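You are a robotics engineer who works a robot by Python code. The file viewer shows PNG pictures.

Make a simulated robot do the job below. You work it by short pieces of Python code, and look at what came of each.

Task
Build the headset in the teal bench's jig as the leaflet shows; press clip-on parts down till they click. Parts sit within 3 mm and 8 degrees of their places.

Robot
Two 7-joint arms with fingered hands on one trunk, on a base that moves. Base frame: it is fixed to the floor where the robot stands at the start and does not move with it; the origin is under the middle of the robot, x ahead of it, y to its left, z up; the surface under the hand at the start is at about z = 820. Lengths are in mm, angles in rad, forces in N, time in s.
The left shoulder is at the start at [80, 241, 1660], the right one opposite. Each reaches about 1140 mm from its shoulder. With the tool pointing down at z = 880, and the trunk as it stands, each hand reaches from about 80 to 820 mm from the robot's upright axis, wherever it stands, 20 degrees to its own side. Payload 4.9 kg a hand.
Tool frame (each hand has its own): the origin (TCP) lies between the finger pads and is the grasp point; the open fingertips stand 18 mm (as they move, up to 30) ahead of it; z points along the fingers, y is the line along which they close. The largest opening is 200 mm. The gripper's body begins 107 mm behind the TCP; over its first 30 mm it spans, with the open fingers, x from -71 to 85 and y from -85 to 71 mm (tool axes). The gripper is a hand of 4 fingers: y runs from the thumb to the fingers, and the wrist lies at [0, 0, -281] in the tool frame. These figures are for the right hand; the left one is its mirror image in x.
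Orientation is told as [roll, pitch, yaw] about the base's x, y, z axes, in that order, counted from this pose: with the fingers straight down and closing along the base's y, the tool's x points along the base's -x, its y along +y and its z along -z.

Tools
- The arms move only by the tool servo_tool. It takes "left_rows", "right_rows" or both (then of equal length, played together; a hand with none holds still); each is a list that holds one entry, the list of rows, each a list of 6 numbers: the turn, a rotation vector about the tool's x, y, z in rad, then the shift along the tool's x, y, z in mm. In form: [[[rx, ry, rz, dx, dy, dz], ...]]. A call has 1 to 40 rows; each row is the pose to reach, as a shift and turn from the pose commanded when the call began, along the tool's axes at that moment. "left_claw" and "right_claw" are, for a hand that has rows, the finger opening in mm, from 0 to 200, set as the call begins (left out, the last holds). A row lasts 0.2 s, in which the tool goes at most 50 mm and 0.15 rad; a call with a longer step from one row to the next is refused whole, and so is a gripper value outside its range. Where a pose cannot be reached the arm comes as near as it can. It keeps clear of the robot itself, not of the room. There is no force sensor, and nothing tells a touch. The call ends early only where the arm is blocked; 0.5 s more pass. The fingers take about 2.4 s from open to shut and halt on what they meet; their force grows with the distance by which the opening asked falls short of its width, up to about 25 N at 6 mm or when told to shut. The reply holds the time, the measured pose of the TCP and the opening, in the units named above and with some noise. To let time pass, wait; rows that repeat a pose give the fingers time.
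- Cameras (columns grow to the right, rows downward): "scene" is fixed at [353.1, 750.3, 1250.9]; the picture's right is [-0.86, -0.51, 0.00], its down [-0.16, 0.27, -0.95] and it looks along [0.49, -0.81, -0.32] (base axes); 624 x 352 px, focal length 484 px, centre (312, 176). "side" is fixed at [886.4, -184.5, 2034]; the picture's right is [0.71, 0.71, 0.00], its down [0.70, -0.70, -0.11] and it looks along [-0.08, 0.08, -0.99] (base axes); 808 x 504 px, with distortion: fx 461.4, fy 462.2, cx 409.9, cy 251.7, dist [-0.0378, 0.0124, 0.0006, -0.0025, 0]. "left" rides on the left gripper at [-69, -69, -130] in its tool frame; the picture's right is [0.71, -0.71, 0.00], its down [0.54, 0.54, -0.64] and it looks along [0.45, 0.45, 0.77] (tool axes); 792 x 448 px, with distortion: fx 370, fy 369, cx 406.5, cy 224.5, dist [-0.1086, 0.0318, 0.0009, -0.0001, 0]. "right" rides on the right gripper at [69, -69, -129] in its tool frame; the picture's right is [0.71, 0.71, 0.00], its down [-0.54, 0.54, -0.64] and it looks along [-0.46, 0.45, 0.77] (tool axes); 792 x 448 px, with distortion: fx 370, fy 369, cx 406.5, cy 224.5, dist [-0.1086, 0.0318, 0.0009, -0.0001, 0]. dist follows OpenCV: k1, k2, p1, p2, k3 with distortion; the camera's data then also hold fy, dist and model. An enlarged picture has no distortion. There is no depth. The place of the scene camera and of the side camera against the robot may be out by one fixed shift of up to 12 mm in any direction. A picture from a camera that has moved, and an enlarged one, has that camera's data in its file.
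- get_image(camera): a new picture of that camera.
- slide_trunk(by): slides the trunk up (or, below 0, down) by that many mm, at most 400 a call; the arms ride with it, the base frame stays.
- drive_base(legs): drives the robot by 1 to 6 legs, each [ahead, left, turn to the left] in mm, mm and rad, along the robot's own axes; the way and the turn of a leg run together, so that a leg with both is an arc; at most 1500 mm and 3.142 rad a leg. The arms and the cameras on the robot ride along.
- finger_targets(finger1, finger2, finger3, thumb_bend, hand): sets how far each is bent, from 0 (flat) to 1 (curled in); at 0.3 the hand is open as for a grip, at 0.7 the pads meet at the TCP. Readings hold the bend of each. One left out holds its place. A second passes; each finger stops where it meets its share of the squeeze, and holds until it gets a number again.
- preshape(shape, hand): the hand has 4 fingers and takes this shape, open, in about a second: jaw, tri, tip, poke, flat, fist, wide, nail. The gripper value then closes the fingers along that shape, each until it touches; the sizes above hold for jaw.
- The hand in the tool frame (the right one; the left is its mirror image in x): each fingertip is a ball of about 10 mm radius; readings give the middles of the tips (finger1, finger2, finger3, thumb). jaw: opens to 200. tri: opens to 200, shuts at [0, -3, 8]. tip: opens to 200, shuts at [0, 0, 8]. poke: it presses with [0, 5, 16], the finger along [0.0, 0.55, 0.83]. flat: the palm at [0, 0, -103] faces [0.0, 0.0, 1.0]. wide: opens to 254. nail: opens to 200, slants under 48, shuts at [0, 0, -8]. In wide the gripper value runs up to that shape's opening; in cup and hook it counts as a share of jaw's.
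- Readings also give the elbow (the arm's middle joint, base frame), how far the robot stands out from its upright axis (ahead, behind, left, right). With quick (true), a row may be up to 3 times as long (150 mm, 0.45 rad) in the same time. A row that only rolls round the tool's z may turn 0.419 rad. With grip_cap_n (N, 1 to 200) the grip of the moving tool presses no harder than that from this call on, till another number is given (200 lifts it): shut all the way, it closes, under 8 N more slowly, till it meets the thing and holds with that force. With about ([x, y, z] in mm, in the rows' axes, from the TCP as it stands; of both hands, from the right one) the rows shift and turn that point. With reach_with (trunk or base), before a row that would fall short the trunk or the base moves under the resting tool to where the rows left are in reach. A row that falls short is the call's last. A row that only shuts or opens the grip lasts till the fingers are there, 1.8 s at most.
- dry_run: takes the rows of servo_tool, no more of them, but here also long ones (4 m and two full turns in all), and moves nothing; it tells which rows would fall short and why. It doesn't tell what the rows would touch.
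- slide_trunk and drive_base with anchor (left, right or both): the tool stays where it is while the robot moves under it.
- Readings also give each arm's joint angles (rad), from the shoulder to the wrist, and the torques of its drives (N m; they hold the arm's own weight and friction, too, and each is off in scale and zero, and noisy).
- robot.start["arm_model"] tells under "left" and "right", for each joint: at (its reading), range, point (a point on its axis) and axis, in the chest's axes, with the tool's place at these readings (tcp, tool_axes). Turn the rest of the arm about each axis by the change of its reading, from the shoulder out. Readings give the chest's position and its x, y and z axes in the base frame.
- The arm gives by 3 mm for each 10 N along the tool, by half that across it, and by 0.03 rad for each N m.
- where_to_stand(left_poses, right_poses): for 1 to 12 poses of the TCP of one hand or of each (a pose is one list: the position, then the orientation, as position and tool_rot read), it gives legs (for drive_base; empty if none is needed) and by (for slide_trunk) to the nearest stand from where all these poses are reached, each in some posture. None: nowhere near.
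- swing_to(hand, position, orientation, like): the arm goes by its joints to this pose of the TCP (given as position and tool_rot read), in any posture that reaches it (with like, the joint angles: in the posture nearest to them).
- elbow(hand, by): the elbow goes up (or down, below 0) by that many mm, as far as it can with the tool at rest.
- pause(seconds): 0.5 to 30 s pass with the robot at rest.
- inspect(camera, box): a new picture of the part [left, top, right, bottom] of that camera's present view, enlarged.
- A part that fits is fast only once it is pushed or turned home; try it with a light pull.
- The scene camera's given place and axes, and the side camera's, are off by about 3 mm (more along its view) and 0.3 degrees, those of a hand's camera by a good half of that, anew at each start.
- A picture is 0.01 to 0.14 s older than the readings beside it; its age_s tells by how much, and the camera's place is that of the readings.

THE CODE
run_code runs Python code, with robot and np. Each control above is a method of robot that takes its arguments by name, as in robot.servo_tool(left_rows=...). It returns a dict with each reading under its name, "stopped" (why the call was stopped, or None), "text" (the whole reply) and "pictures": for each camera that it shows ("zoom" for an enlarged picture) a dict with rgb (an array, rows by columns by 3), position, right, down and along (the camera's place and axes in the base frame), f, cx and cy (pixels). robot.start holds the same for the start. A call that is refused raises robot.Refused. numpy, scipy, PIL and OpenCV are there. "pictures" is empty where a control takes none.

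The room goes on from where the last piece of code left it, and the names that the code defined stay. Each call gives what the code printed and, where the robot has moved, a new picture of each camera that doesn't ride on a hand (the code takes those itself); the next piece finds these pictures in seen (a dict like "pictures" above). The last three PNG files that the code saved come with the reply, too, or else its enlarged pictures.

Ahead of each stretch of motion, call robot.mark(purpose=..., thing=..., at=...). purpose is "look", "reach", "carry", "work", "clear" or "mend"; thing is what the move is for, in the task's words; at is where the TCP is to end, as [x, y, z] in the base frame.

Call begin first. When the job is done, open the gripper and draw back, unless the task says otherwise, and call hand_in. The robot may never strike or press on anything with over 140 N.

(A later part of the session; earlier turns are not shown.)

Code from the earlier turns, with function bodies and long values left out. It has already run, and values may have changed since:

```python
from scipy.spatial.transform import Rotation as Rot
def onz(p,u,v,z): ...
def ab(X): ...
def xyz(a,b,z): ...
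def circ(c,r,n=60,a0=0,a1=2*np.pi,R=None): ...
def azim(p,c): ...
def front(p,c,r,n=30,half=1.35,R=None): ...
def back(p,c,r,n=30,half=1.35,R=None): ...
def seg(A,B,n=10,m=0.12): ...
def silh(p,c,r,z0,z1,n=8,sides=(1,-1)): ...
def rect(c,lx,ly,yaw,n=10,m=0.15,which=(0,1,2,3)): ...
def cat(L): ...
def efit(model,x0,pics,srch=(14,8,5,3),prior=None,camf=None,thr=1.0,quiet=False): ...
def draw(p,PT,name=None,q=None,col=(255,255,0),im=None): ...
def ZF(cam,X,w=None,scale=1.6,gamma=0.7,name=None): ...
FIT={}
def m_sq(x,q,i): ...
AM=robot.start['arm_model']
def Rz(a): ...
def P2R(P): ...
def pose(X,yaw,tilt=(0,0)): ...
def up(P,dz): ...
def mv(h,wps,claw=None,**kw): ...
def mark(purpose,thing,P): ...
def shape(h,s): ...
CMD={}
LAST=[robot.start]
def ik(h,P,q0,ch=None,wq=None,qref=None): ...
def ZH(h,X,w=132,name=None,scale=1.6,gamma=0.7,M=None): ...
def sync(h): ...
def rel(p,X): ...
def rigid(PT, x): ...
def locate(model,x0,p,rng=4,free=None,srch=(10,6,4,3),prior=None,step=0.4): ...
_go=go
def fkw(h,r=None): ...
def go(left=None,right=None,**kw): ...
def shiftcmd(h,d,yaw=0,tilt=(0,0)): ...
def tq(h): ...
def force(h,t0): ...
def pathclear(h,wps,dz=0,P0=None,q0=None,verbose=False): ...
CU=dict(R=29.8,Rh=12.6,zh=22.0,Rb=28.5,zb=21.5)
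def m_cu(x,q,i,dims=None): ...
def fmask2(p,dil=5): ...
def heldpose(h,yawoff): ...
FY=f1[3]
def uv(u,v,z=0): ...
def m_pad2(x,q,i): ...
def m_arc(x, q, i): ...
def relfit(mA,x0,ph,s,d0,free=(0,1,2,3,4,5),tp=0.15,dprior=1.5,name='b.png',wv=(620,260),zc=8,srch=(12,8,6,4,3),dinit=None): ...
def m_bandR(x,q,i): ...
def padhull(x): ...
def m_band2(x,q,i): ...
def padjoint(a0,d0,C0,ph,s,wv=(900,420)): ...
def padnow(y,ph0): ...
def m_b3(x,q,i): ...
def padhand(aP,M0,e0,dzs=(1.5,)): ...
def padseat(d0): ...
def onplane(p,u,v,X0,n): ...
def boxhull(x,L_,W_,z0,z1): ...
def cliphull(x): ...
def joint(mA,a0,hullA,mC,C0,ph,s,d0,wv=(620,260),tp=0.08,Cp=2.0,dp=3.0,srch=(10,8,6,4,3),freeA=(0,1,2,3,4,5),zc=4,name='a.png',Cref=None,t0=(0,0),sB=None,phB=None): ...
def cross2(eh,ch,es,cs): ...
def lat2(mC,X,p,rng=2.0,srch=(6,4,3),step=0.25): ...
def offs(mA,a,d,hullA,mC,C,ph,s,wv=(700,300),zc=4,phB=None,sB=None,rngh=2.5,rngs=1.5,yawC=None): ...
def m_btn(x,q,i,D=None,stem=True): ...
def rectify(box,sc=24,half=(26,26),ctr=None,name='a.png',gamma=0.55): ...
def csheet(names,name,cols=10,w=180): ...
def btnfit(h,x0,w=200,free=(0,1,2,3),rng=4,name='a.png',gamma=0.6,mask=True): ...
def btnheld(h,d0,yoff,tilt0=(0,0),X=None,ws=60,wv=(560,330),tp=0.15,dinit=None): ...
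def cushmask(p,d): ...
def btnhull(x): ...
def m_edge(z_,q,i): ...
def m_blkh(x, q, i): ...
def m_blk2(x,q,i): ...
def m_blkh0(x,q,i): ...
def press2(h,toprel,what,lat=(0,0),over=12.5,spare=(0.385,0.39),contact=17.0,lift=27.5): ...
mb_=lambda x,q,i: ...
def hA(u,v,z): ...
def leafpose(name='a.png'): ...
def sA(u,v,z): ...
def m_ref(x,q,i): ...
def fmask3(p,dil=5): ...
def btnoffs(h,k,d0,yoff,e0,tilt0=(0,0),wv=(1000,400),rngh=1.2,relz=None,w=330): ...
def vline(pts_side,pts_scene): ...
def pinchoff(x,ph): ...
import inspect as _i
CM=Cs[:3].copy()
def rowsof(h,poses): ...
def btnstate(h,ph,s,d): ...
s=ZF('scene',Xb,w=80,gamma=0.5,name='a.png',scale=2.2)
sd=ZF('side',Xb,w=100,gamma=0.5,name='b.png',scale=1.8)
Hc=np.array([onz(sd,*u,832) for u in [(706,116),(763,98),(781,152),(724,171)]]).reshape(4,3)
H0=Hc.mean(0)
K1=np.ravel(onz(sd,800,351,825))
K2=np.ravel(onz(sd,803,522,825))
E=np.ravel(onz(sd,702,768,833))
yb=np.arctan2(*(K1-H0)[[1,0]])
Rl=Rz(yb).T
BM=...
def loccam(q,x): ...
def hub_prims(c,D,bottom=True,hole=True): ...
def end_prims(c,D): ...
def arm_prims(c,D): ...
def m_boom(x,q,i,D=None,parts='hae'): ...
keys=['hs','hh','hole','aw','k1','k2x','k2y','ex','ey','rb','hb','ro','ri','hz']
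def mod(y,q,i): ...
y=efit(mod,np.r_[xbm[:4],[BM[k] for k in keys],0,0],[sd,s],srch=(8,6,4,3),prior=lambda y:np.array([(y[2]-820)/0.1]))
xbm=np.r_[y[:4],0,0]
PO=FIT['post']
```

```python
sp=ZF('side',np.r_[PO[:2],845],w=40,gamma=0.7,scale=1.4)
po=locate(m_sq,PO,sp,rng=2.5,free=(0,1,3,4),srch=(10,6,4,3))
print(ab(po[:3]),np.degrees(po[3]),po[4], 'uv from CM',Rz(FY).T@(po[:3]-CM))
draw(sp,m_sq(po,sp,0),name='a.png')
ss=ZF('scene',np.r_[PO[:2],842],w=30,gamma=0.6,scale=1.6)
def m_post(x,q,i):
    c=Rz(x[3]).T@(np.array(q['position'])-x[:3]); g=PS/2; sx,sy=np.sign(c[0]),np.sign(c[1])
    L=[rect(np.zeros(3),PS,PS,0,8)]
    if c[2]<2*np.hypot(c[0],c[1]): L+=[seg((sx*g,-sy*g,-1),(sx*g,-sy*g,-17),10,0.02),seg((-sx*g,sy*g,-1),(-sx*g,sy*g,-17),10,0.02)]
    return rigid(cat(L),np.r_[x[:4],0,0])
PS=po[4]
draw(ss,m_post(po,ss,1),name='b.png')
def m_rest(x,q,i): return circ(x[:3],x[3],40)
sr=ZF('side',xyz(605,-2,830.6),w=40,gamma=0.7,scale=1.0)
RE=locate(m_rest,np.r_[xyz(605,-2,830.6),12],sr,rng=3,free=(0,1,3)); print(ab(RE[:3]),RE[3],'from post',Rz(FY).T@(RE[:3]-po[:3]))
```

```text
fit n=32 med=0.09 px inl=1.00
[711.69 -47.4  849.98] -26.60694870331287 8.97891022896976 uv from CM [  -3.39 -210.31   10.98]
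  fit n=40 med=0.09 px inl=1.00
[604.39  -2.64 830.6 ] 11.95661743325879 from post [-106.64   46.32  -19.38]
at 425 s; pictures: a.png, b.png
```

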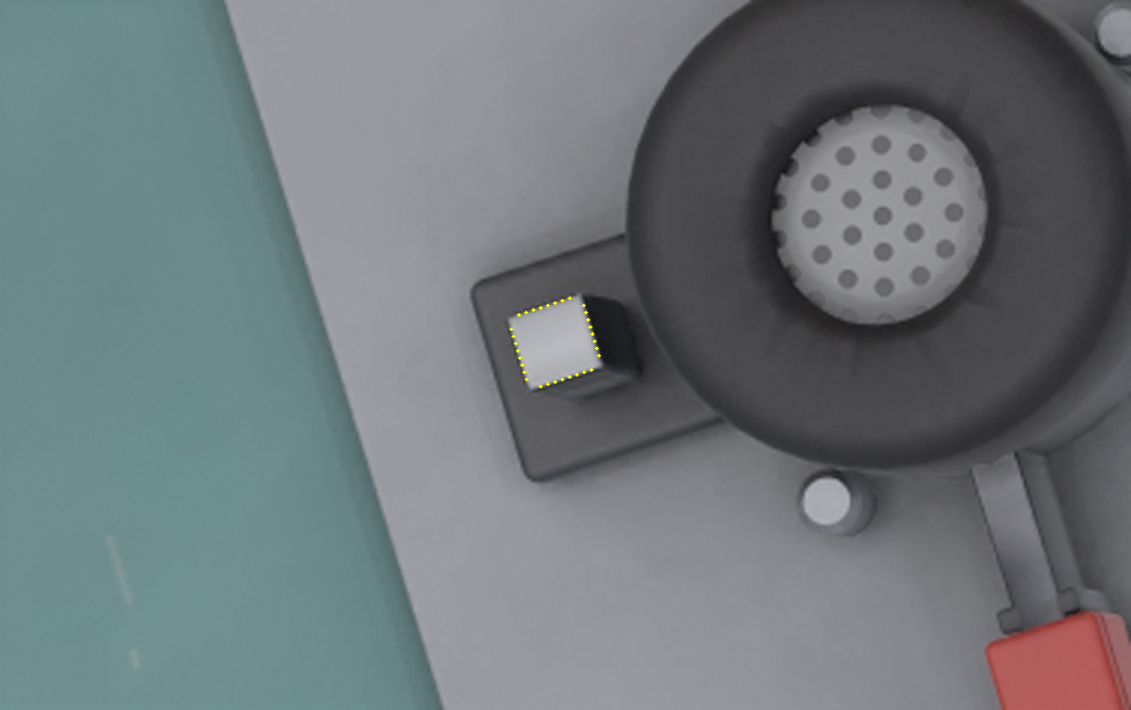

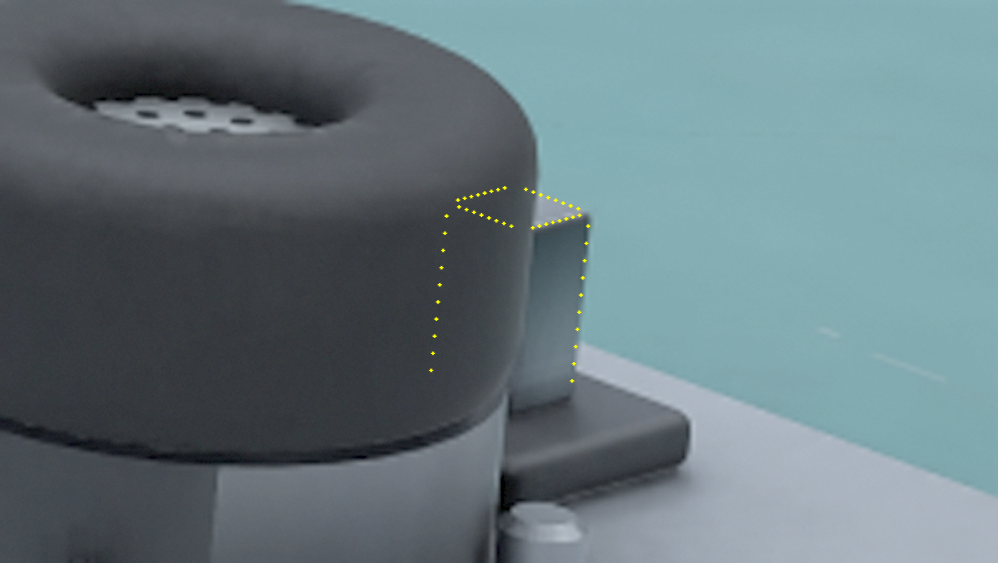

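```python
FY=np.radians(-26.4)
print(uv(1,0,0),np.cos(FY),np.sin(FY))
def endof(x,z=0): return x[:3]+Rot.from_rotvec([x[4],x[5],0]).as_matrix()@Rz(x[3])@np.array([BM['ex'],BM['ey'],z])
E0=endof(xbm); print(ab(E0))
xT=np.r_[po[:2],830.6,FY+np.pi,0,0]; ET=endof(xT); print(ab(ET))
d0=np.array([-1.0,-5.5,-2.2])
psi=np.radians(-113.8); psiT=psi+(xT[3]-xbm[3])-2*np.pi; print(np.degrees(psiT))
G=pose(E0-d0+[0,0,24.5],psi); T=pose(ET-d0+[0,0,24.5],psiT)
P1=CMD['left'].copy(); P1[2]=905
q=pathclear('left',[(up(G,45),30,10),(G,10,0)],P0=P1)
mid=pose(xyz(670,200,935),(psi+psiT)/2)
q=pathclear('left',[(up(G,60),20,20),(mid,35,30),(up(T,55),30,10),(T,10,0)],P0=G,q0=q,verbose=True)
print(AM['left']['range'])
```

```text
[ 0.9  -0.44  0.  ] 0.8957117602394129 -0.44463517918492745
[737.55 389.16 820.01]
[602.03  -5.6  830.6 ]
-291.8075517918422
13 rows {'fore': 231, 'wrist': 222, 'neck': 163, 'hand': 53, 'cam': 230, 'wall_hand': 411, 'wall_cam': 528, '-err': -0.0} q [-0.52 -0.36  0.51  1.96  0.17 -1.65  0.25]
[736. 395. 861.] [-0.51 -0.36  0.52  2.    0.18 -1.69  0.25] {'fore': 237, 'wrist': 228, 'neck': 170, 'hand': 58, 'cam': 237, 'wall_hand': 411, 'wall_cam': 528, '-err': -0.0}
[736. 395. 880.] [-0.51 -0.35  0.52  2.04  0.18 -1.73  0.25] {'fore': 247, 'wrist': 238, 'neck': 179, 'hand': 67, 'cam': 246, 'wall_hand': 411, 'wall_cam': 528, '-err': -0.0}
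[735. 391. 900.] [-0.52 -0.35  0.53  2.09  0.18 -1.78  0.23] {'fore': 258, 'wrist': 249, 'neck': 190, 'hand': 78, 'cam': 259, 'wall_hand': 412, 'wall_cam': 531, '-err': -0.0}
[731. 380. 908.] [-0.55 -0.36  0.52  2.11  0.18 -1.8   0.18] {'fore': 266, 'wrist': 257, 'neck': 198, 'hand': 86, 'cam': 271, 'wall_hand': 416, 'wall_cam': 540, '-err': -0.0}
[727. 368. 911.] [-0.58 -0.37  0.51  2.13  0.18 -1.8   0.12] {'fore': 272, 'wrist': 263, 'neck': 204, 'hand': 92, 'cam': 282, 'wall_hand': 420, 'wall_cam': 551, '-err': -0.0}
[723. 355. 912.] [-0.61 -0.37  0.5   2.14  0.18 -1.81  0.06] {'fore': 277, 'wrist': 268, 'neck': 210, 'hand': 98, 'cam': 292, 'wall_hand': 424, 'wall_cam': 560, '-err': -0.0}
[718. 342. 914.] [-0.64 -0.38  0.49  2.15  0.18 -1.81  0.01] {'fore': 283, 'wrist': 274, 'neck': 216, 'hand': 103, 'cam': 301, 'wall_hand': 429, 'wall_cam': 569, '-err': -0.0}
[714. 329. 916.] [-0.67 -0.38  0.48  2.16  0.18 -1.81 -0.05] {'fore': 289, 'wrist': 280, 'neck': 221, 'hand': 109, 'cam': 309, 'wall_hand': 433, 'wall_cam': 577, '-err': -0.0}
[709. 316. 918.] [-0.71 -0.38  0.48  2.16  0.18 -1.82 -0.11] {'fore': 294, 'wrist': 285, 'neck': 227, 'hand': 115, 'cam': 316, 'wall_hand': 438, 'wall_cam': 584, '-err': -0.0}
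[705. 303. 920.] [-0.74 -0.39  0.47  2.17  0.18 -1.82 -0.18] {'fore': 300, 'wrist': 291, 'neck': 233, 'hand': 121, 'cam': 322, 'wall_hand': 442, 'wall_cam': 590, '-err': -0.0}
[701. 291. 922.] [-0.78 -0.38  0.46  2.17  0.18 -1.83 -0.24] {'fore': 306, 'wrist': 297, 'neck': 239, 'hand': 127, 'cam': 328, 'wall_hand': 446, 'wall_cam': 595, '-err': -0.0}
[696. 278. 924.] [-0.81 -0.38  0.46  2.18  0.17 -1.83 -0.3 ] {'fore': 311, 'wrist': 302, 'neck': 244, 'hand': 132, 'cam': 332, 'wall_hand': 451, 'wall_cam': 598, '-err': -0.0}
[692. 265. 926.] [-0.84 -0.38  0.45  2.18  0.17 -1.84 -0.36] {'fore': 317, 'wrist': 308, 'neck': 250, 'hand': 138, 'cam': 336, 'wall_hand': 455, 'wall_cam': 601, '-err': -0.0}
[688. 252. 927.] [-0.88 -0.37  0.45  2.18  0.17 -1.84 -0.43] {'fore': 323, 'wrist': 314, 'neck': 256, 'hand': 144, 'cam': 338, 'wall_hand': 459, 'wall_cam': 603, '-err': -0.0}
[683. 239. 929.] [-0.91 -0.37  0.44  2.18  0.16 -1.85 -0.49] {'fore': 329, 'wrist': 320, 'neck': 262, 'hand': 150, 'cam': 340, 'wall_hand': 464, 'wall_cam': 604, '-err': -0.0}
[679. 227. 931.] [-0.95 -0.36  0.44  2.18  0.16 -1.86 -0.56] {'fore': 335, 'wrist': 326, 'neck': 268, 'hand': 156, 'cam': 341, 'wall_hand': 468, 'wall_cam': 604, '-err': -0.0}
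[675. 214. 933.] [-0.98 -0.35  0.44  2.18  0.15 -1.87 -0.63] {'fore': 341, 'wrist': 332, 'neck': 274, 'hand': 163, 'cam': 341, 'wall_hand': 472, 'wall_cam': 603, '-err': -0.0}
[671. 202. 933.] [-1.01 -0.34  0.43  2.18  0.15 -1.87 -0.69] {'fore': 347, 'wrist': 338, 'neck': 281, 'hand': 170, 'cam': 341, 'wall_hand': 476, 'wall_cam': 601, '-err': -0.0}
[666. 190. 933.] [-1.04 -0.33  0.43  2.17  0.14 -1.87 -0.76] {'fore': 353, 'wrist': 344, 'neck': 287, 'hand': 177, 'cam': 339, 'wall_hand': 481, 'wall_cam': 599, '-err': -0.0}
[662. 178. 932.] [-1.07 -0.32  0.43  2.16  0.14 -1.87 -0.82] {'fore': 359, 'wrist': 350, 'neck': 293, 'hand': 183, 'cam': 337, 'wall_hand': 485, 'wall_cam': 596, '-err': -0.0}
[658. 167. 931.] [-1.1  -0.3   0.43  2.15  0.13 -1.87 -0.88] {'fore': 365, 'wrist': 356, 'neck': 299, 'hand': 190, 'cam': 334, 'wall_hand': 489, 'wall_cam': 593, '-err': -0.0}
[655. 155. 930.] [-1.12 -0.29  0.42  2.14  0.13 -1.87 -0.94] {'fore': 371, 'wrist': 362, 'neck': 306, 'hand': 197, 'cam': 331, 'wall_hand': 492, 'wall_cam': 590, '-err': -0.0}
[651. 144. 929.] [-1.15 -0.28  0.42  2.13  0.12 -1.87 -1.01] {'fore': 377, 'wrist': 368, 'neck': 312, 'hand': 204, 'cam': 328, 'wall_hand': 496, 'wall_cam': 586, '-err': -0.0}
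[647. 133. 927.] [-1.17 -0.27  0.42  2.12  0.12 -1.87 -1.07] {'fore': 384, 'wrist': 375, 'neck': 319, 'hand': 211, 'cam': 324, 'wall_hand': 500, 'wall_cam': 582, '-err': -0.0}
[643. 122. 926.] [-1.2  -0.25  0.42  2.1   0.11 -1.87 -1.14] {'fore': 390, 'wrist': 381, 'neck': 326, 'hand': 219, 'cam': 321, 'wall_hand': 504, 'wall_cam': 577, '-err': -0.0}
[639. 110. 925.] [-1.22 -0.24  0.42  2.09  0.1  -1.87 -1.21] {'fore': 397, 'wrist': 388, 'neck': 333, 'hand': 227, 'cam': 318, 'wall_hand': 508, 'wall_cam': 573, '-err': -0.0}
[635.  99. 924.] [-1.24 -0.22  0.42  2.07  0.1  -1.87 -1.28] {'fore': 403, 'wrist': 395, 'neck': 341, 'hand': 235, 'cam': 316, 'wall_hand': 512, 'wall_cam': 568, '-err': -0.0}
[631.  88. 922.] [-1.26 -0.2   0.42  2.06  0.09 -1.87 -1.35] {'fore': 409, 'wrist': 402, 'neck': 348, 'hand': 244, 'cam': 314, 'wall_hand': 516, 'wall_cam': 563, '-err': -0.0}
[627.  76. 921.] [-1.28 -0.19  0.42  2.04  0.08 -1.87 -1.42] {'fore': 414, 'wrist': 410, 'neck': 356, 'hand': 253, 'cam': 312, 'wall_hand': 520, 'wall_cam': 559, '-err': -0.0}
[623.  65. 920.] [-1.3  -0.17  0.42  2.02  0.08 -1.87 -1.49] {'fore': 419, 'wrist': 417, 'neck': 364, 'hand': 262, 'cam': 312, 'wall_hand': 524, 'wall_cam': 554, '-err': -0.0}
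[619.  54. 918.] [-1.32 -0.15  0.42  2.    0.07 -1.87 -1.56] {'fore': 423, 'wrist': 425, 'neck': 372, 'hand': 271, 'cam': 312, 'wall_hand': 528, 'wall_cam': 550, '-err': -0.0}
[615.  42. 917.] [-1.33 -0.13  0.42  1.99  0.06 -1.86 -1.64] {'fore': 426, 'wrist': 433, 'neck': 381, 'hand': 280, 'cam': 314, 'wall_hand': 532, 'wall_cam': 545, '-err': -0.0}
[611.  31. 916.] [-1.34 -0.12  0.42  1.97  0.05 -1.86 -1.71] {'fore': 429, 'wrist': 441, 'neck': 389, 'hand': 289, 'cam': 316, 'wall_hand': 536, 'wall_cam': 541, '-err': -0.0}
[607.  20. 915.] [-1.36 -0.1   0.41  1.95  0.04 -1.86 -1.79] {'fore': 432, 'wrist': 449, 'neck': 398, 'hand': 299, 'cam': 320, 'wall_hand': 540, 'wall_cam': 538, '-err': -0.0}
[604.   8. 913.] [-1.37 -0.08  0.41  1.92  0.04 -1.86 -1.86] {'fore': 435, 'wrist': 457, 'neck': 406, 'hand': 309, 'cam': 325, 'wall_hand': 543, 'wall_cam': 535, '-err': -0.0}
[601.   0. 906.] [-1.38 -0.06  0.41  1.9   0.03 -1.84 -1.92] {'fore': 436, 'wrist': 461, 'neck': 410, 'hand': 314, 'cam': 327, 'wall_hand': 546, 'wall_cam': 533, '-err': -0.0}
[600.  -0. 896.] [-1.38 -0.07  0.41  1.87  0.03 -1.81 -1.92] {'fore': 434, 'wrist': 457, 'neck': 407, 'hand': 312, 'cam': 323, 'wall_hand': 547, 'wall_cam': 532, '-err': -0.0}
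[600.  -0. 886.] [-1.38 -0.07  0.4   1.85  0.03 -1.79 -1.92] {'fore': 431, 'wrist': 453, 'neck': 403, 'hand': 310, 'cam': 319, 'wall_hand': 547, 'wall_cam': 532, '-err': -0.0}
[600.  -0. 876.] [-1.38 -0.07  0.4   1.83  0.03 -1.77 -1.92] {'fore': 429, 'wrist': 449, 'neck': 399, 'hand': 308, 'cam': 315, 'wall_hand': 547, 'wall_cam': 532, '-err': -0.0}
[600.  -0. 866.] [-1.38 -0.08  0.4   1.81  0.03 -1.74 -1.92] {'fore': 427, 'wrist': 445, 'neck': 395, 'hand': 306, 'cam': 311, 'wall_hand': 547, 'wall_cam': 532, '-err': -0.0}
[600.  -0. 857.] [-1.38 -0.08  0.4   1.79  0.03 -1.72 -1.92] {'fore': 424, 'wrist': 441, 'neck': 391, 'hand': 305, 'cam': 308, 'wall_hand': 547, 'wall_cam': 532, '-err': -0.0}
41 rows {'fore': 237, 'wrist': 228, 'neck': 170, 'hand': 58, 'cam': 237, 'wall_hand': 411, 'wall_cam': 528, '-err': -0.0} q [-1.38 -0.08  0.4   1.79  0.03 -1.72 -1.92]
[[-1.8675, 1.8675], [-1.15192, 2.16421], [-2.56563, 2.56563], [0.03491, 2.56563], [-2.86234, 2.86234], [-2.00713, 2.00713], [-3.00197, 3.00197]]
at 425 s; pictures: none, as the robot has not moved
```

```python
h='left'
def lerpP(A,B,n): return [A+(B-A)*k/n for k in range(1,n+1)]
Ls=[P1,up(G,45),G,up(G,60)]+lerpP(up(G,60),mid,4)+lerpP(mid,up(T,55),4)+[T]
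rows=rowsof(h,Ls)
r=robot.dry_run(left_rows=[[list(map(float,x)) for x in rows]])
print(r['text'][:1500])
qq,e,J=ik(h,T,q); print(np.array([ab(j) for j in J]).round())
```

```text
every row is in reach
left fingertips at the last pose, as now bent (base frame): [[548.0, -236.0, 895.0], [504.0, -254.0, 895.0], [522.0, -299.0, 895.0], [532.0, -266.0, 851.0]]
[[ 409.  380. 1676.]
 [ 410.  380. 1566.]
 [ 410.  390. 1432.]
 [ 428.  376. 1117.]
 [ 486.  253. 1096.]
 [ 600.   -0. 1138.]
 [ 600.   -0. 1068.]]
at 425 s; pictures: scene, side
```

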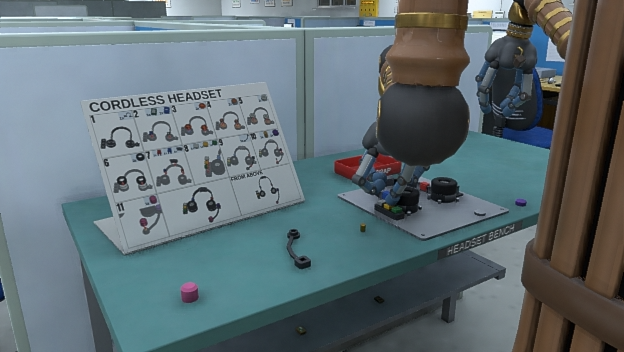

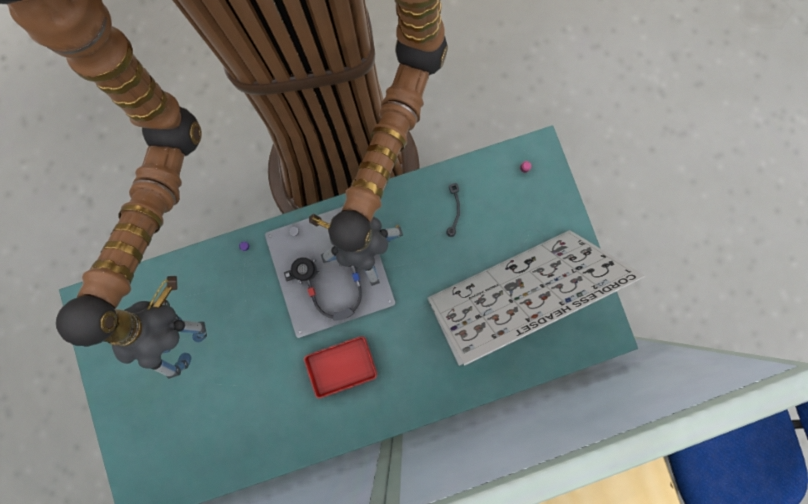

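```python
mark('clear','yellow button',P1)
A=CMD[h].copy(); A[2]=878; A[:3]+=uv(0,3,0)
A2=pose(xyz(715,215,905),psi)
mark('reach','boom',G)
mv(h,[(A,12,5),(A2,30,25),(up(G,42),35,0)])
r=shape(h,'jaw')
s=ZF('scene',CM+uv(0,-30,8),w=90,gamma=0.6,name='c.png',scale=2)
```

```text
t427.3 left abz [734.34 392.84 887.7 ] yaw -114.2 err [-2.25 -0.77 -1.01] [ 2.  0. -7.] w 0.2 q [-0.53 -0.38  0.53  2.08  0.19 -1.75  0.27] chest z 1566.2
   fk-true [-3.51 -0.42  2.44]  read-true [ 0.23 -0.68 -0.87]
t428.2 left abz [734.07 392.93 888.7 ] yaw -114.2 err [-2.45 -0.57 -0.01] [ 2.  0. -7.] w 187.0 q [-0.53 -0.38  0.53  2.09  0.19 -1.75  0.27] chest z 1566.2
[[-104.5, 0.3, 9.1], [0.8, 104.0, 9.0], [104.3, -0.3, 8.7], [-0.1, -108.0, 9.0]] [0.32, 0.32, 0.32, 0.32]
at 429 s; pictures: scene, side, c.png
```

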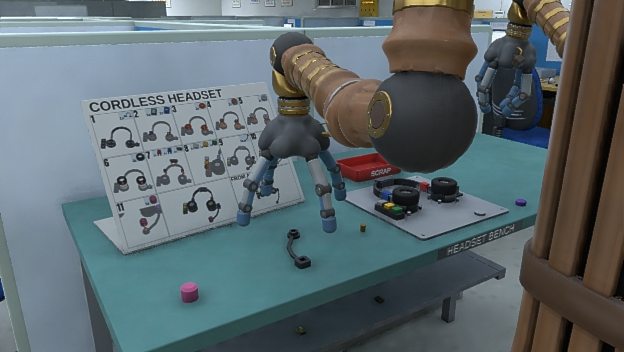

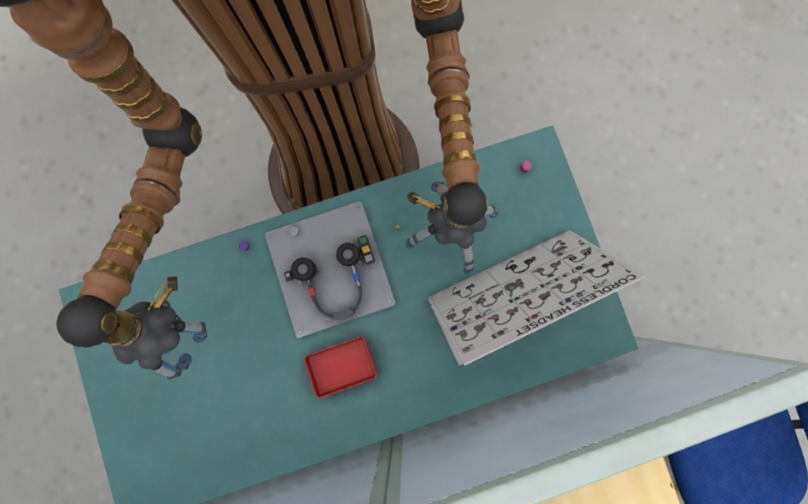

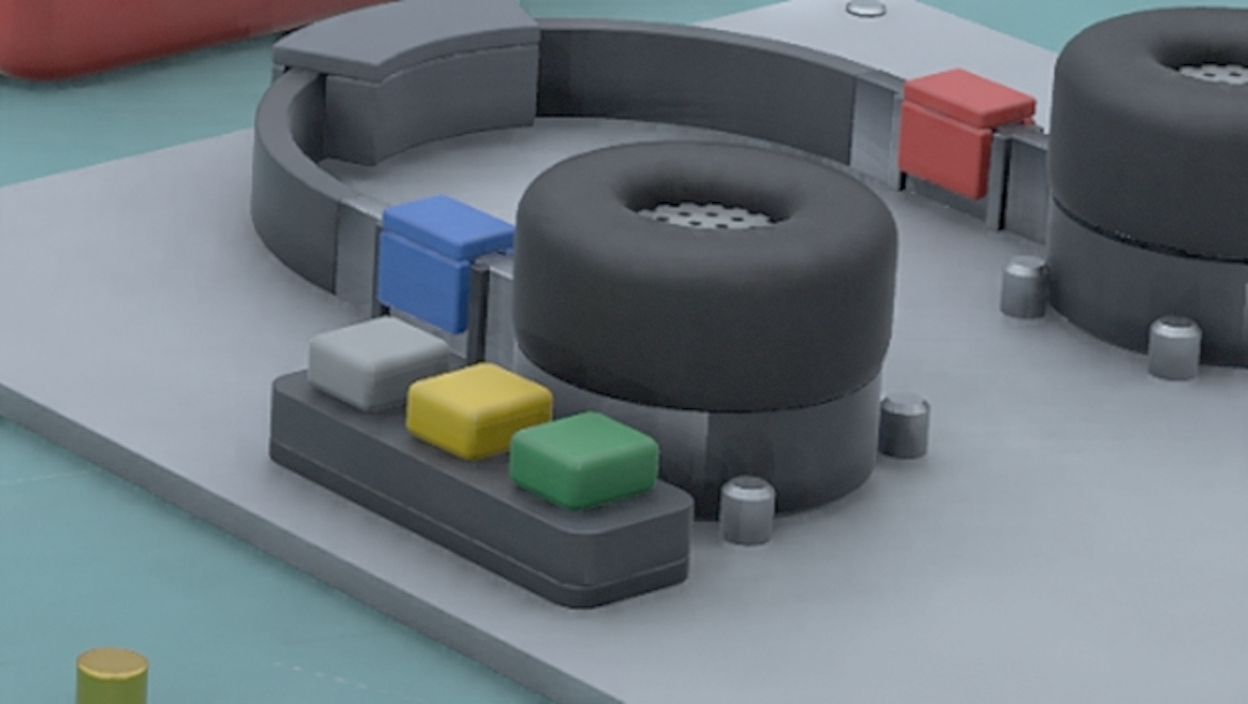

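```python
Fc=(CM+po[:3])/2; Fc[2]=844; Fc+=uv(0,-1,0)
sL=ZF('scene',Fc+uv(0,60,4),w=52,gamma=0.4,scale=1.6,name='a.png')
sR=ZF('scene',Fc+uv(0,-60,4),w=48,gamma=0.4,scale=1.6,name='b.png')
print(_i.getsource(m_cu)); print(FIT['cush1'],FIT['cush2'],FIT['cupR'],FIT['cupL'])
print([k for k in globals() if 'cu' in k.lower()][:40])
```

```text
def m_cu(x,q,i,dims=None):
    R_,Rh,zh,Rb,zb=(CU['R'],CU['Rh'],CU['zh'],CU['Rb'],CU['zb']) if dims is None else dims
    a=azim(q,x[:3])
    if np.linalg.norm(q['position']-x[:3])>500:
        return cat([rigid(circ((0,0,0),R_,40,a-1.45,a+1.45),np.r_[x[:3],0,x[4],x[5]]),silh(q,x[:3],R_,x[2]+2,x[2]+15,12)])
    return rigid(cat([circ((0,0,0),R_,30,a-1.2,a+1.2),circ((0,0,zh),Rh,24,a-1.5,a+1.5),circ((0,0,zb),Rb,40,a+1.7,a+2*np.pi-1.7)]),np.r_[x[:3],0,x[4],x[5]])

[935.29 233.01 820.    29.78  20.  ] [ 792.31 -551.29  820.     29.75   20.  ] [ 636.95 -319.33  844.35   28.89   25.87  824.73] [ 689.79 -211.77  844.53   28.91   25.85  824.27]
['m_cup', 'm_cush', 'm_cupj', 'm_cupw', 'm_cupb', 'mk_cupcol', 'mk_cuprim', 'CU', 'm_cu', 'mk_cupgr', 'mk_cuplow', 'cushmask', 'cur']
at 429 s; pictures: a.png, b.png
```

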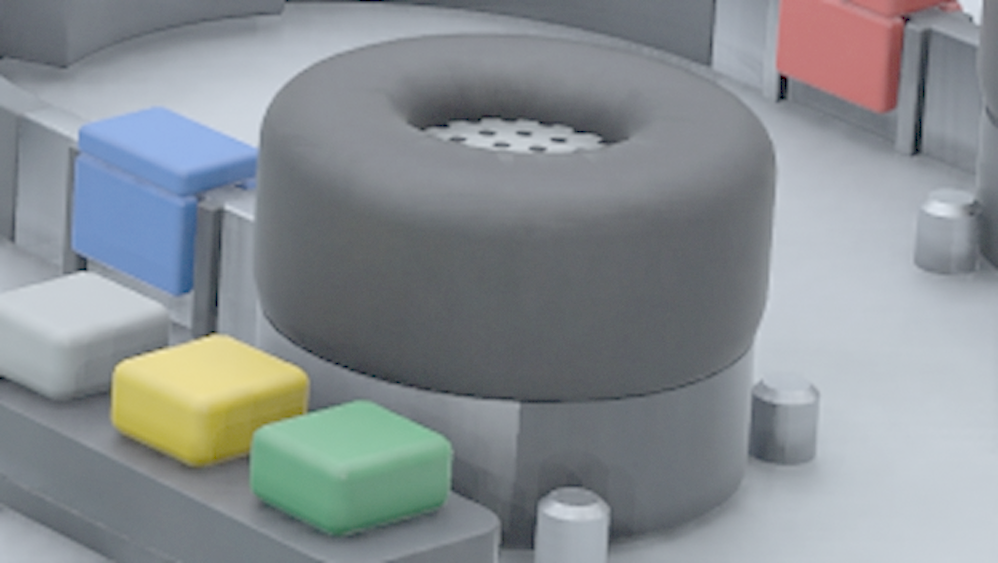

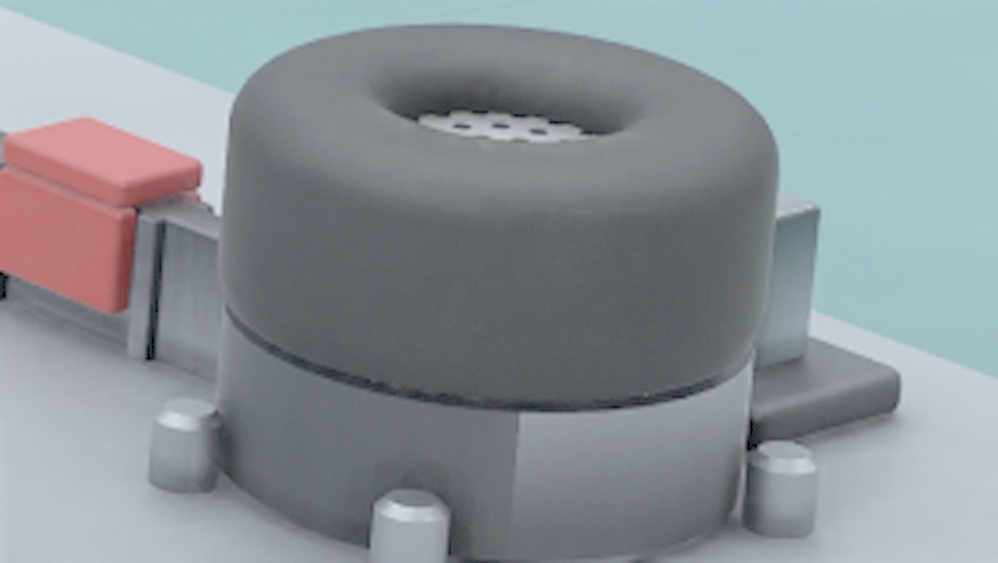

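```python
print(CU)
sC=ZF('scene',Fc+uv(55,-45,0),w=60,gamma=0.5,scale=2,name='c.png')
sS=ZF('side',Fc+uv(50,0,0),w=150,gamma=0.5,scale=1.8,name='a.png')
```

```text
{'R': 30.1, 'Rh': 12.9, 'zh': 20.1, 'Rb': 29.5, 'zb': 20.1}
at 429 s; pictures: c.png, a.png
```

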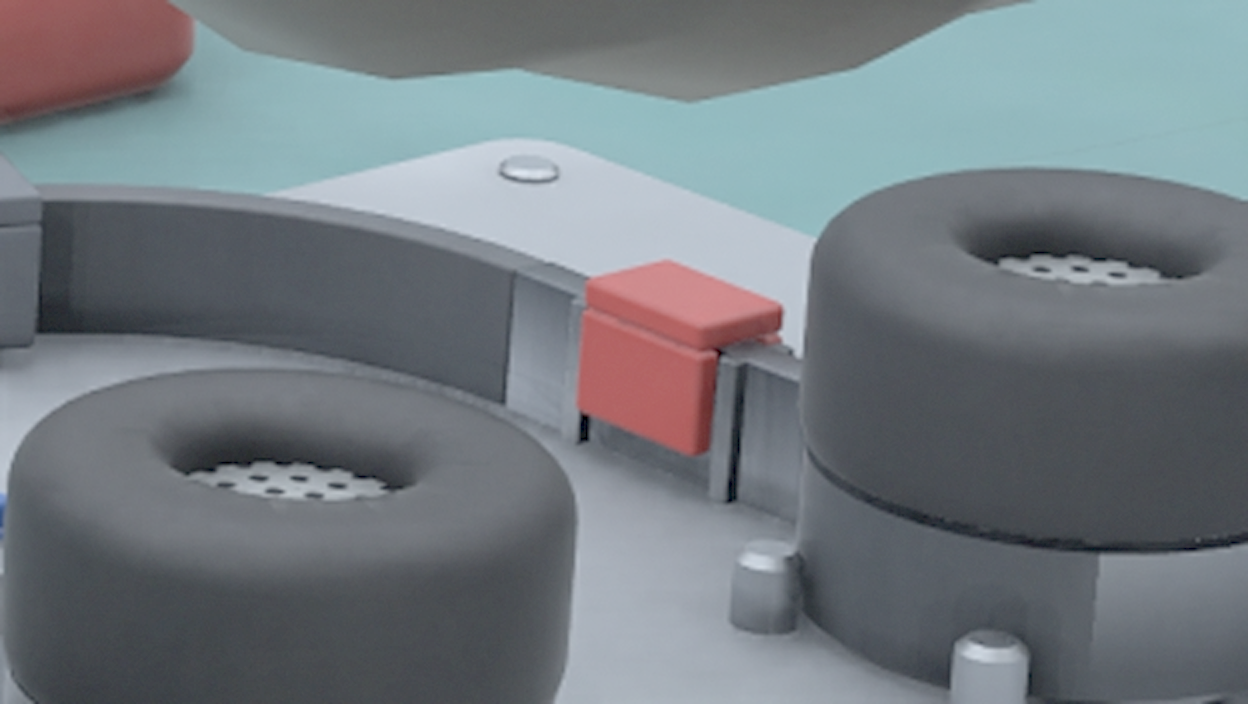

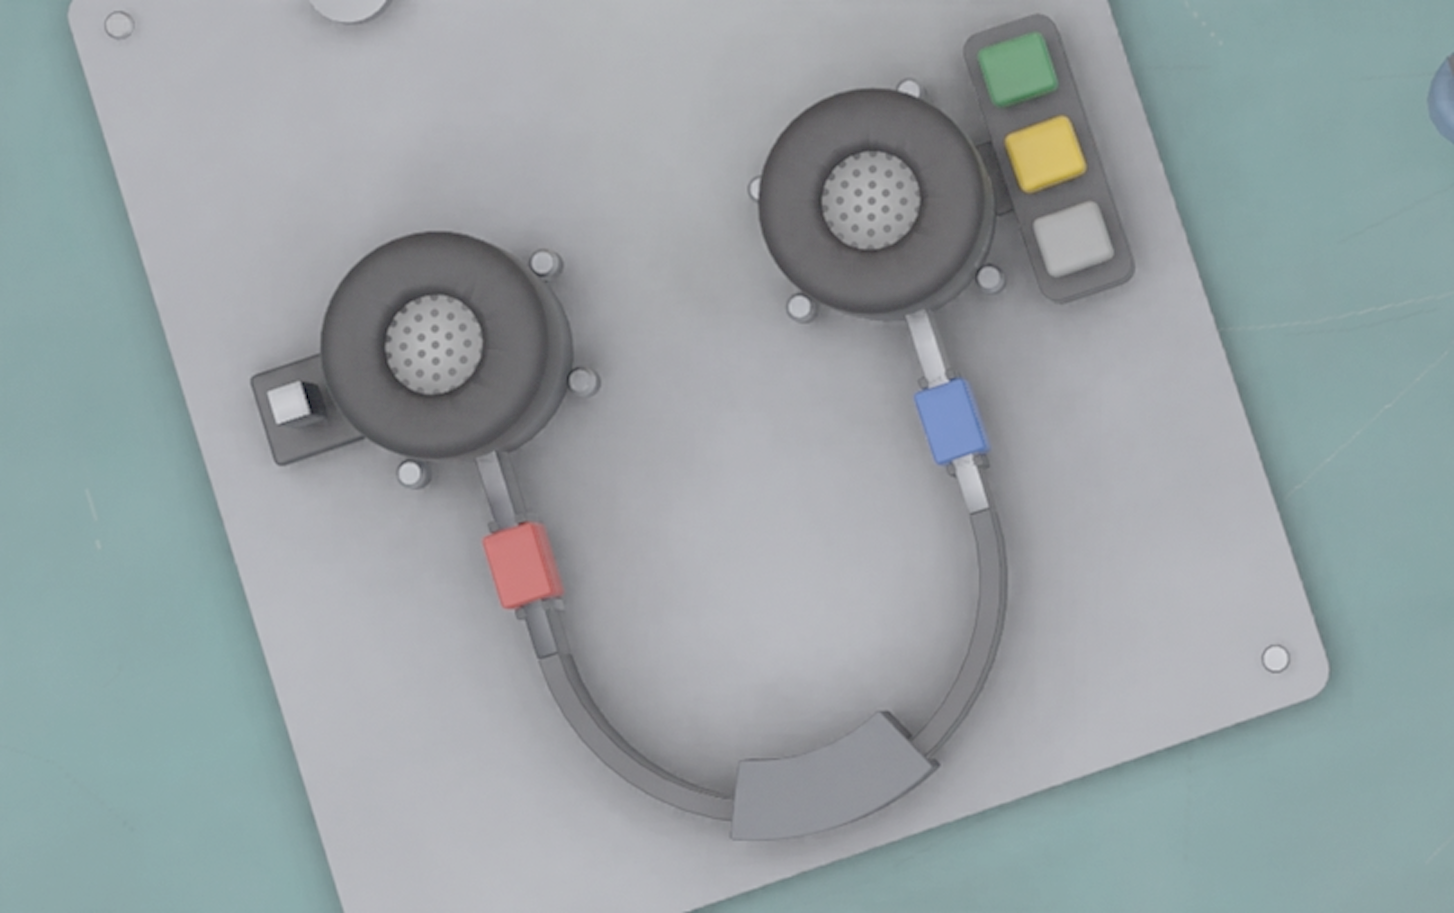

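```python
h='left'
ph=fmask2(ZH(h,E0-d0+[0,0,6],w=260,gamma=0.55))
mE=lambda x,q,i: m_boom(x,q,i,parts='ae')
x0=xbm.copy(); x0[:3]-=d0
xh=locate(mE,x0,ph,rng=5,free=(0,1,2,3))
Eh=endof(xh); print(rel(ph,Eh),Eh-E0,np.degrees(xh[3]))
draw(ph,mE(xh,ph,0),name='a.png')
CuR=Fc+uv(0,-60,0)
PR=pose(np.r_[(CuR-d0)[:2],908],np.radians(-116.4))
sync('right')
W=pose(xyz(740,-110,960),np.radians(-116.4))
pathclear('right',[(W,35,30),(PR,25,0)])
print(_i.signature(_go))
```

```text
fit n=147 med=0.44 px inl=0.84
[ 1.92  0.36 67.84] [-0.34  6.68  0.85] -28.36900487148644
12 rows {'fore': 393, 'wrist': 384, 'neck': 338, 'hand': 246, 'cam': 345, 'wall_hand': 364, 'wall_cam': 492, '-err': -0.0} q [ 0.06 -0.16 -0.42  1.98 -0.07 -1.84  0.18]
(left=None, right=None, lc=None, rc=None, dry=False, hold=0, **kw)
at 429 s; pictures: a.png
```

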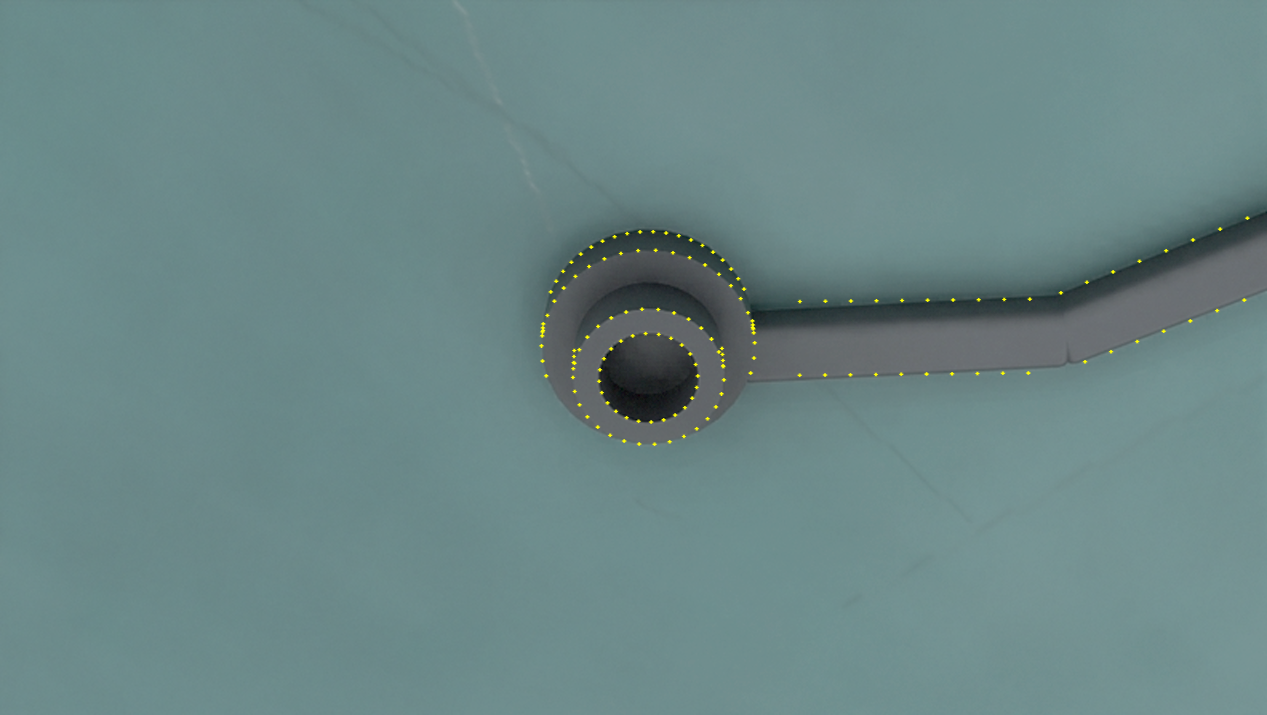

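```python
PL=shiftcmd('left',P2R(CMD['left'])@np.array([1.9,0.4,29]))
mark('mend','right cushion',PR)
go(left=[(PL,3,0)],right=[(W,35,30),(PR,25,0)],lc=38,rc=16,grip_cap_n=200.0)
print(LAST[0]['left_fingertips'],LAST[0]['right_fingertips'])
pr=ZH('right',CuR-d0+[0,0,20],w=330,gamma=0.5,name='a.png')
s=ZF('scene',CuR+[0,0,25],w=60,gamma=0.5,name='c.png')
```

```text
t431.5 left abz [734.25 394.59 858.  ] yaw -114.2 err [-2.68 -0.75 -1.71] [ 2.  0. -7.] w 40.3 q [-0.53 -0.38  0.51  2.01  0.18 -1.67  0.27] chest z 1566.1
t431.5 right abz [708.8    2.25 904.7 ] yaw -116.2 err [-1.24  0.74 -3.3 ] [-6. -0.  4.] w 15.8 q [ 0.04 -0.17 -0.41  2.   -0.08 -1.83  0.18] chest z 1566.1
   fk-true [-4.3  -1.47  0.83]  read-true [-0.17 -0.85 -1.57]
   fk-true [-10.06   1.58  -4.26]  read-true [-6.09  0.69 -7.17]
[[-23.2, 0.0, 5.5], [-0.4, 23.9, 5.1], [21.8, 0.8, 5.0], [0.2, -26.6, 6.1]] [[17.2, -0.2, 8.6], [0.7, 17.9, 7.9], [-16.1, -0.4, 7.8], [0.6, -16.8, 7.5]]
at 432 s; pictures: scene, side, a.png, c.png
```

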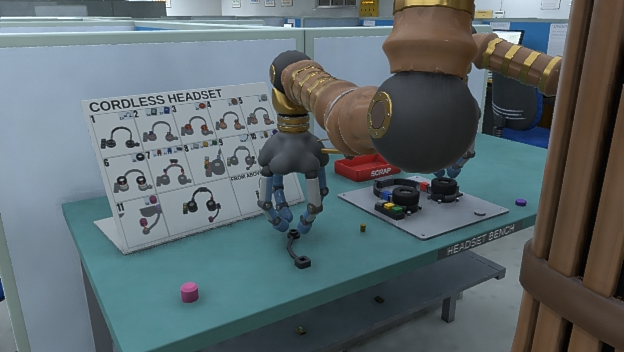

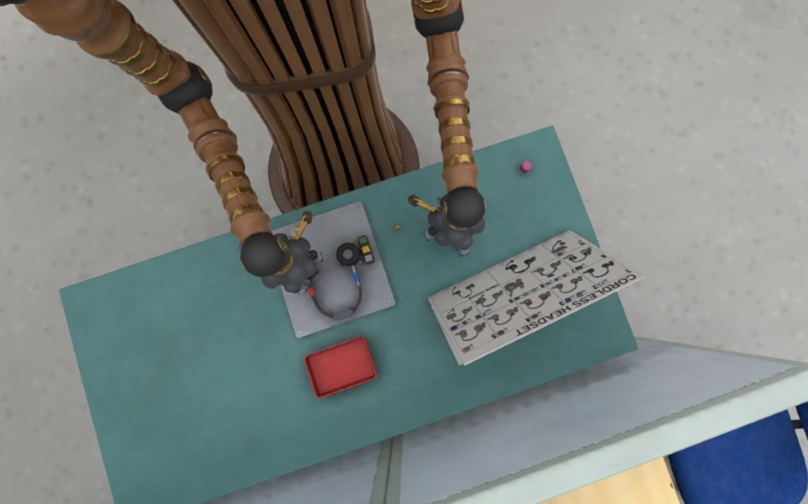

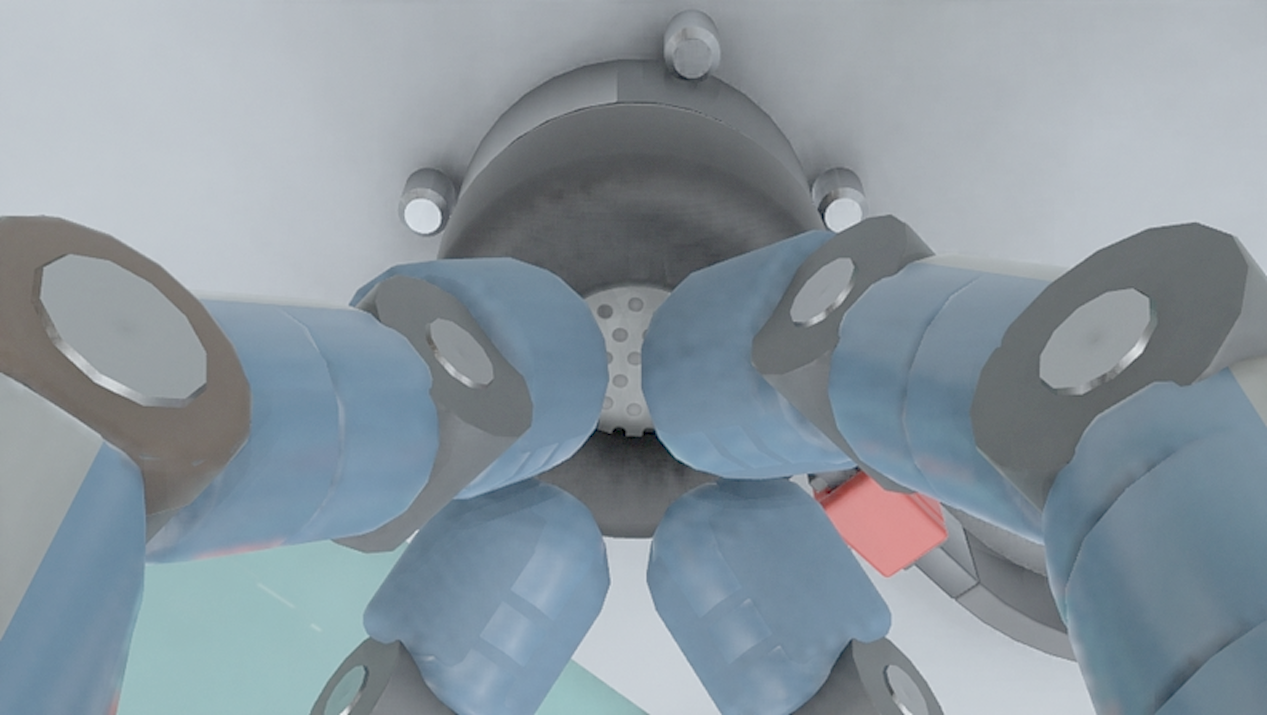

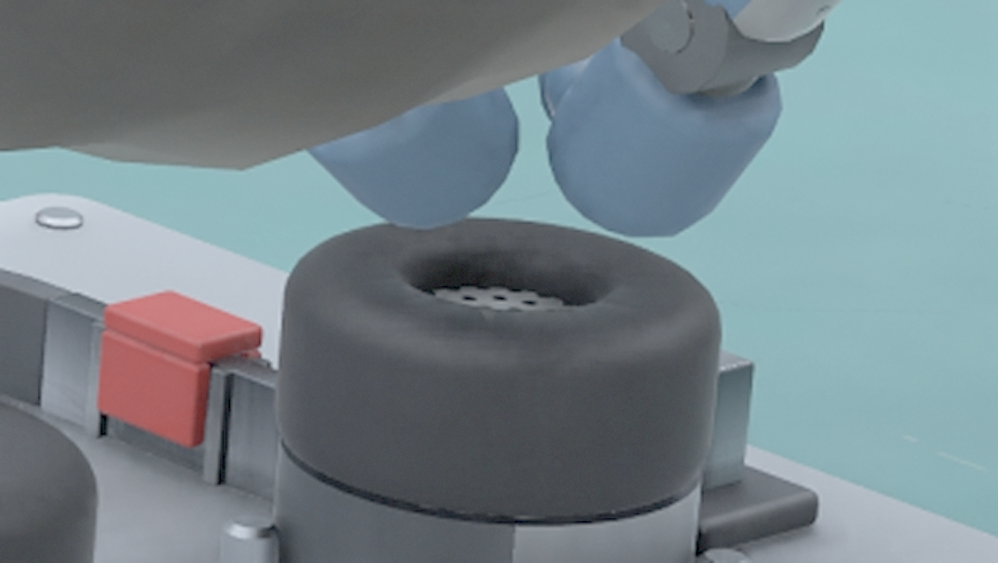

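```python
h='right'
pr=fmask2(pr)
def m_cur(x,q,i):
    a=azim(q,x[:3]); return cat([circ(x[:3],29.6,30,a-1.1,a+1.1),circ(x[:3]+np.array([0,0,20.1]),12.9,16,a-0.7,a+0.7),circ(x[:3]+np.array([0,0,-19.2]),28.92,30,a-0.9,a+0.9),circ(x[:3]+np.array([0,0,20.1]),29.5,20,a+2.6,a+3.7)])
xc=locate(m_cur,np.r_[CuR-d0+[0,0,1.2]],pr,rng=5,free=(0,1,2))
print(rel(pr,xc[:3]),xc[:3]-CuR)
draw(pr,m_cur(xc,pr,0),name='a.png')
```

```text
fit n=71 med=0.54 px inl=0.83
[ 1.35 -0.05 54.5 ] [0.34 7.16 6.19]
at 432 s; pictures: a.png
```

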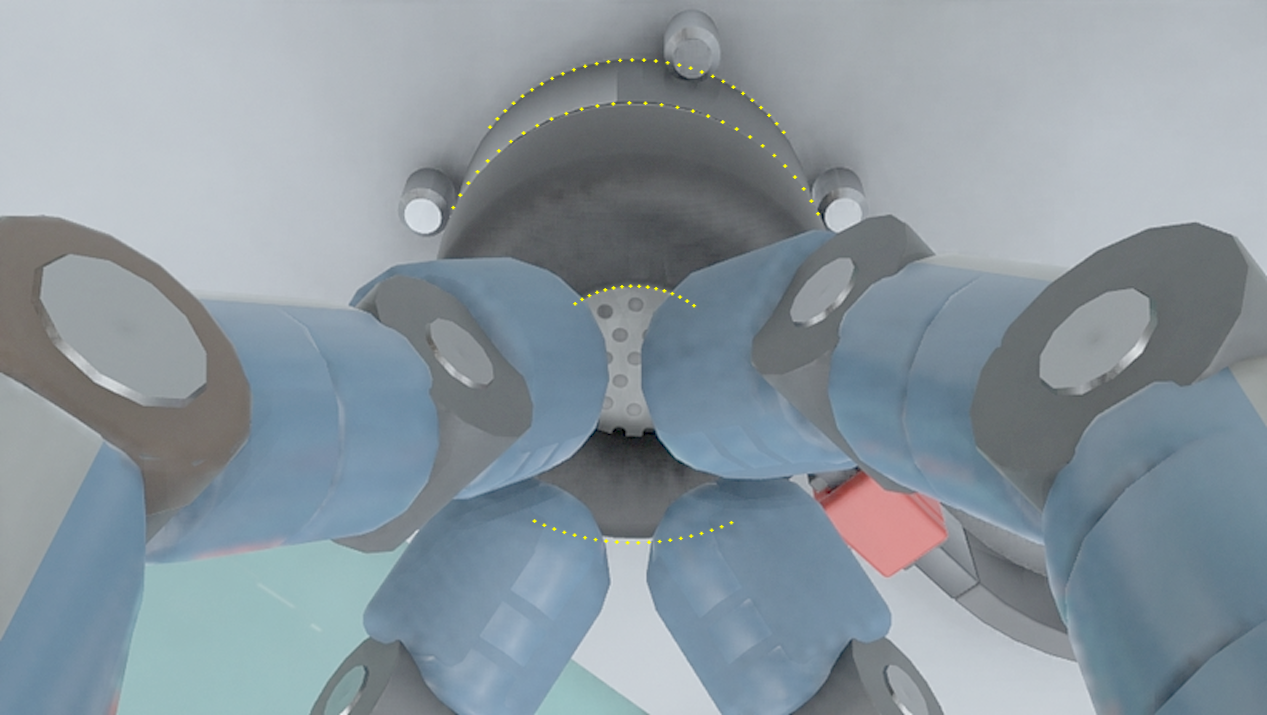

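```python
B=shiftcmd(h,P2R(CMD[h])@np.array([1.5,0.3,0]))
mark('mend','press the right cushion home again',up(B,-22))
t0=tq(h); F0=fkw(h)
mv(h,[(up(B,-9),9,0),(up(B,-22.5),6,0)])
print('fk',Rz(FY).T@(fkw(h)-F0)[:3],force(h,t0),LAST[0]['right_fingertips'])
s=ZF('scene',CuR+[0,0,15],w=60,gamma=0.45,name='c.png')
```

```text
t432.8 right abz [709.53   4.17 889.6 ] yaw -116.2 err [-0.67  0.93  4.1 ] [-6. -0.  4.] w 16.7 q [ 0.04 -0.17 -0.41  1.96 -0.07 -1.79  0.18] chest z 1565.7
   fk-true [-9.94  3.22  1.84]  read-true [-5.67  1.11  0.23]
fk [  0.42   3.15 -16.4 ] (np.float64(-12.565225082209713), array([  8.47,   1.12, -16.71])) [[17.2, -0.2, 8.6], [0.2, 16.7, 8.4], [-16.1, -0.4, 7.8], [0.6, -16.8, 7.5]]
at 433 s; pictures: scene, side, c.png
```

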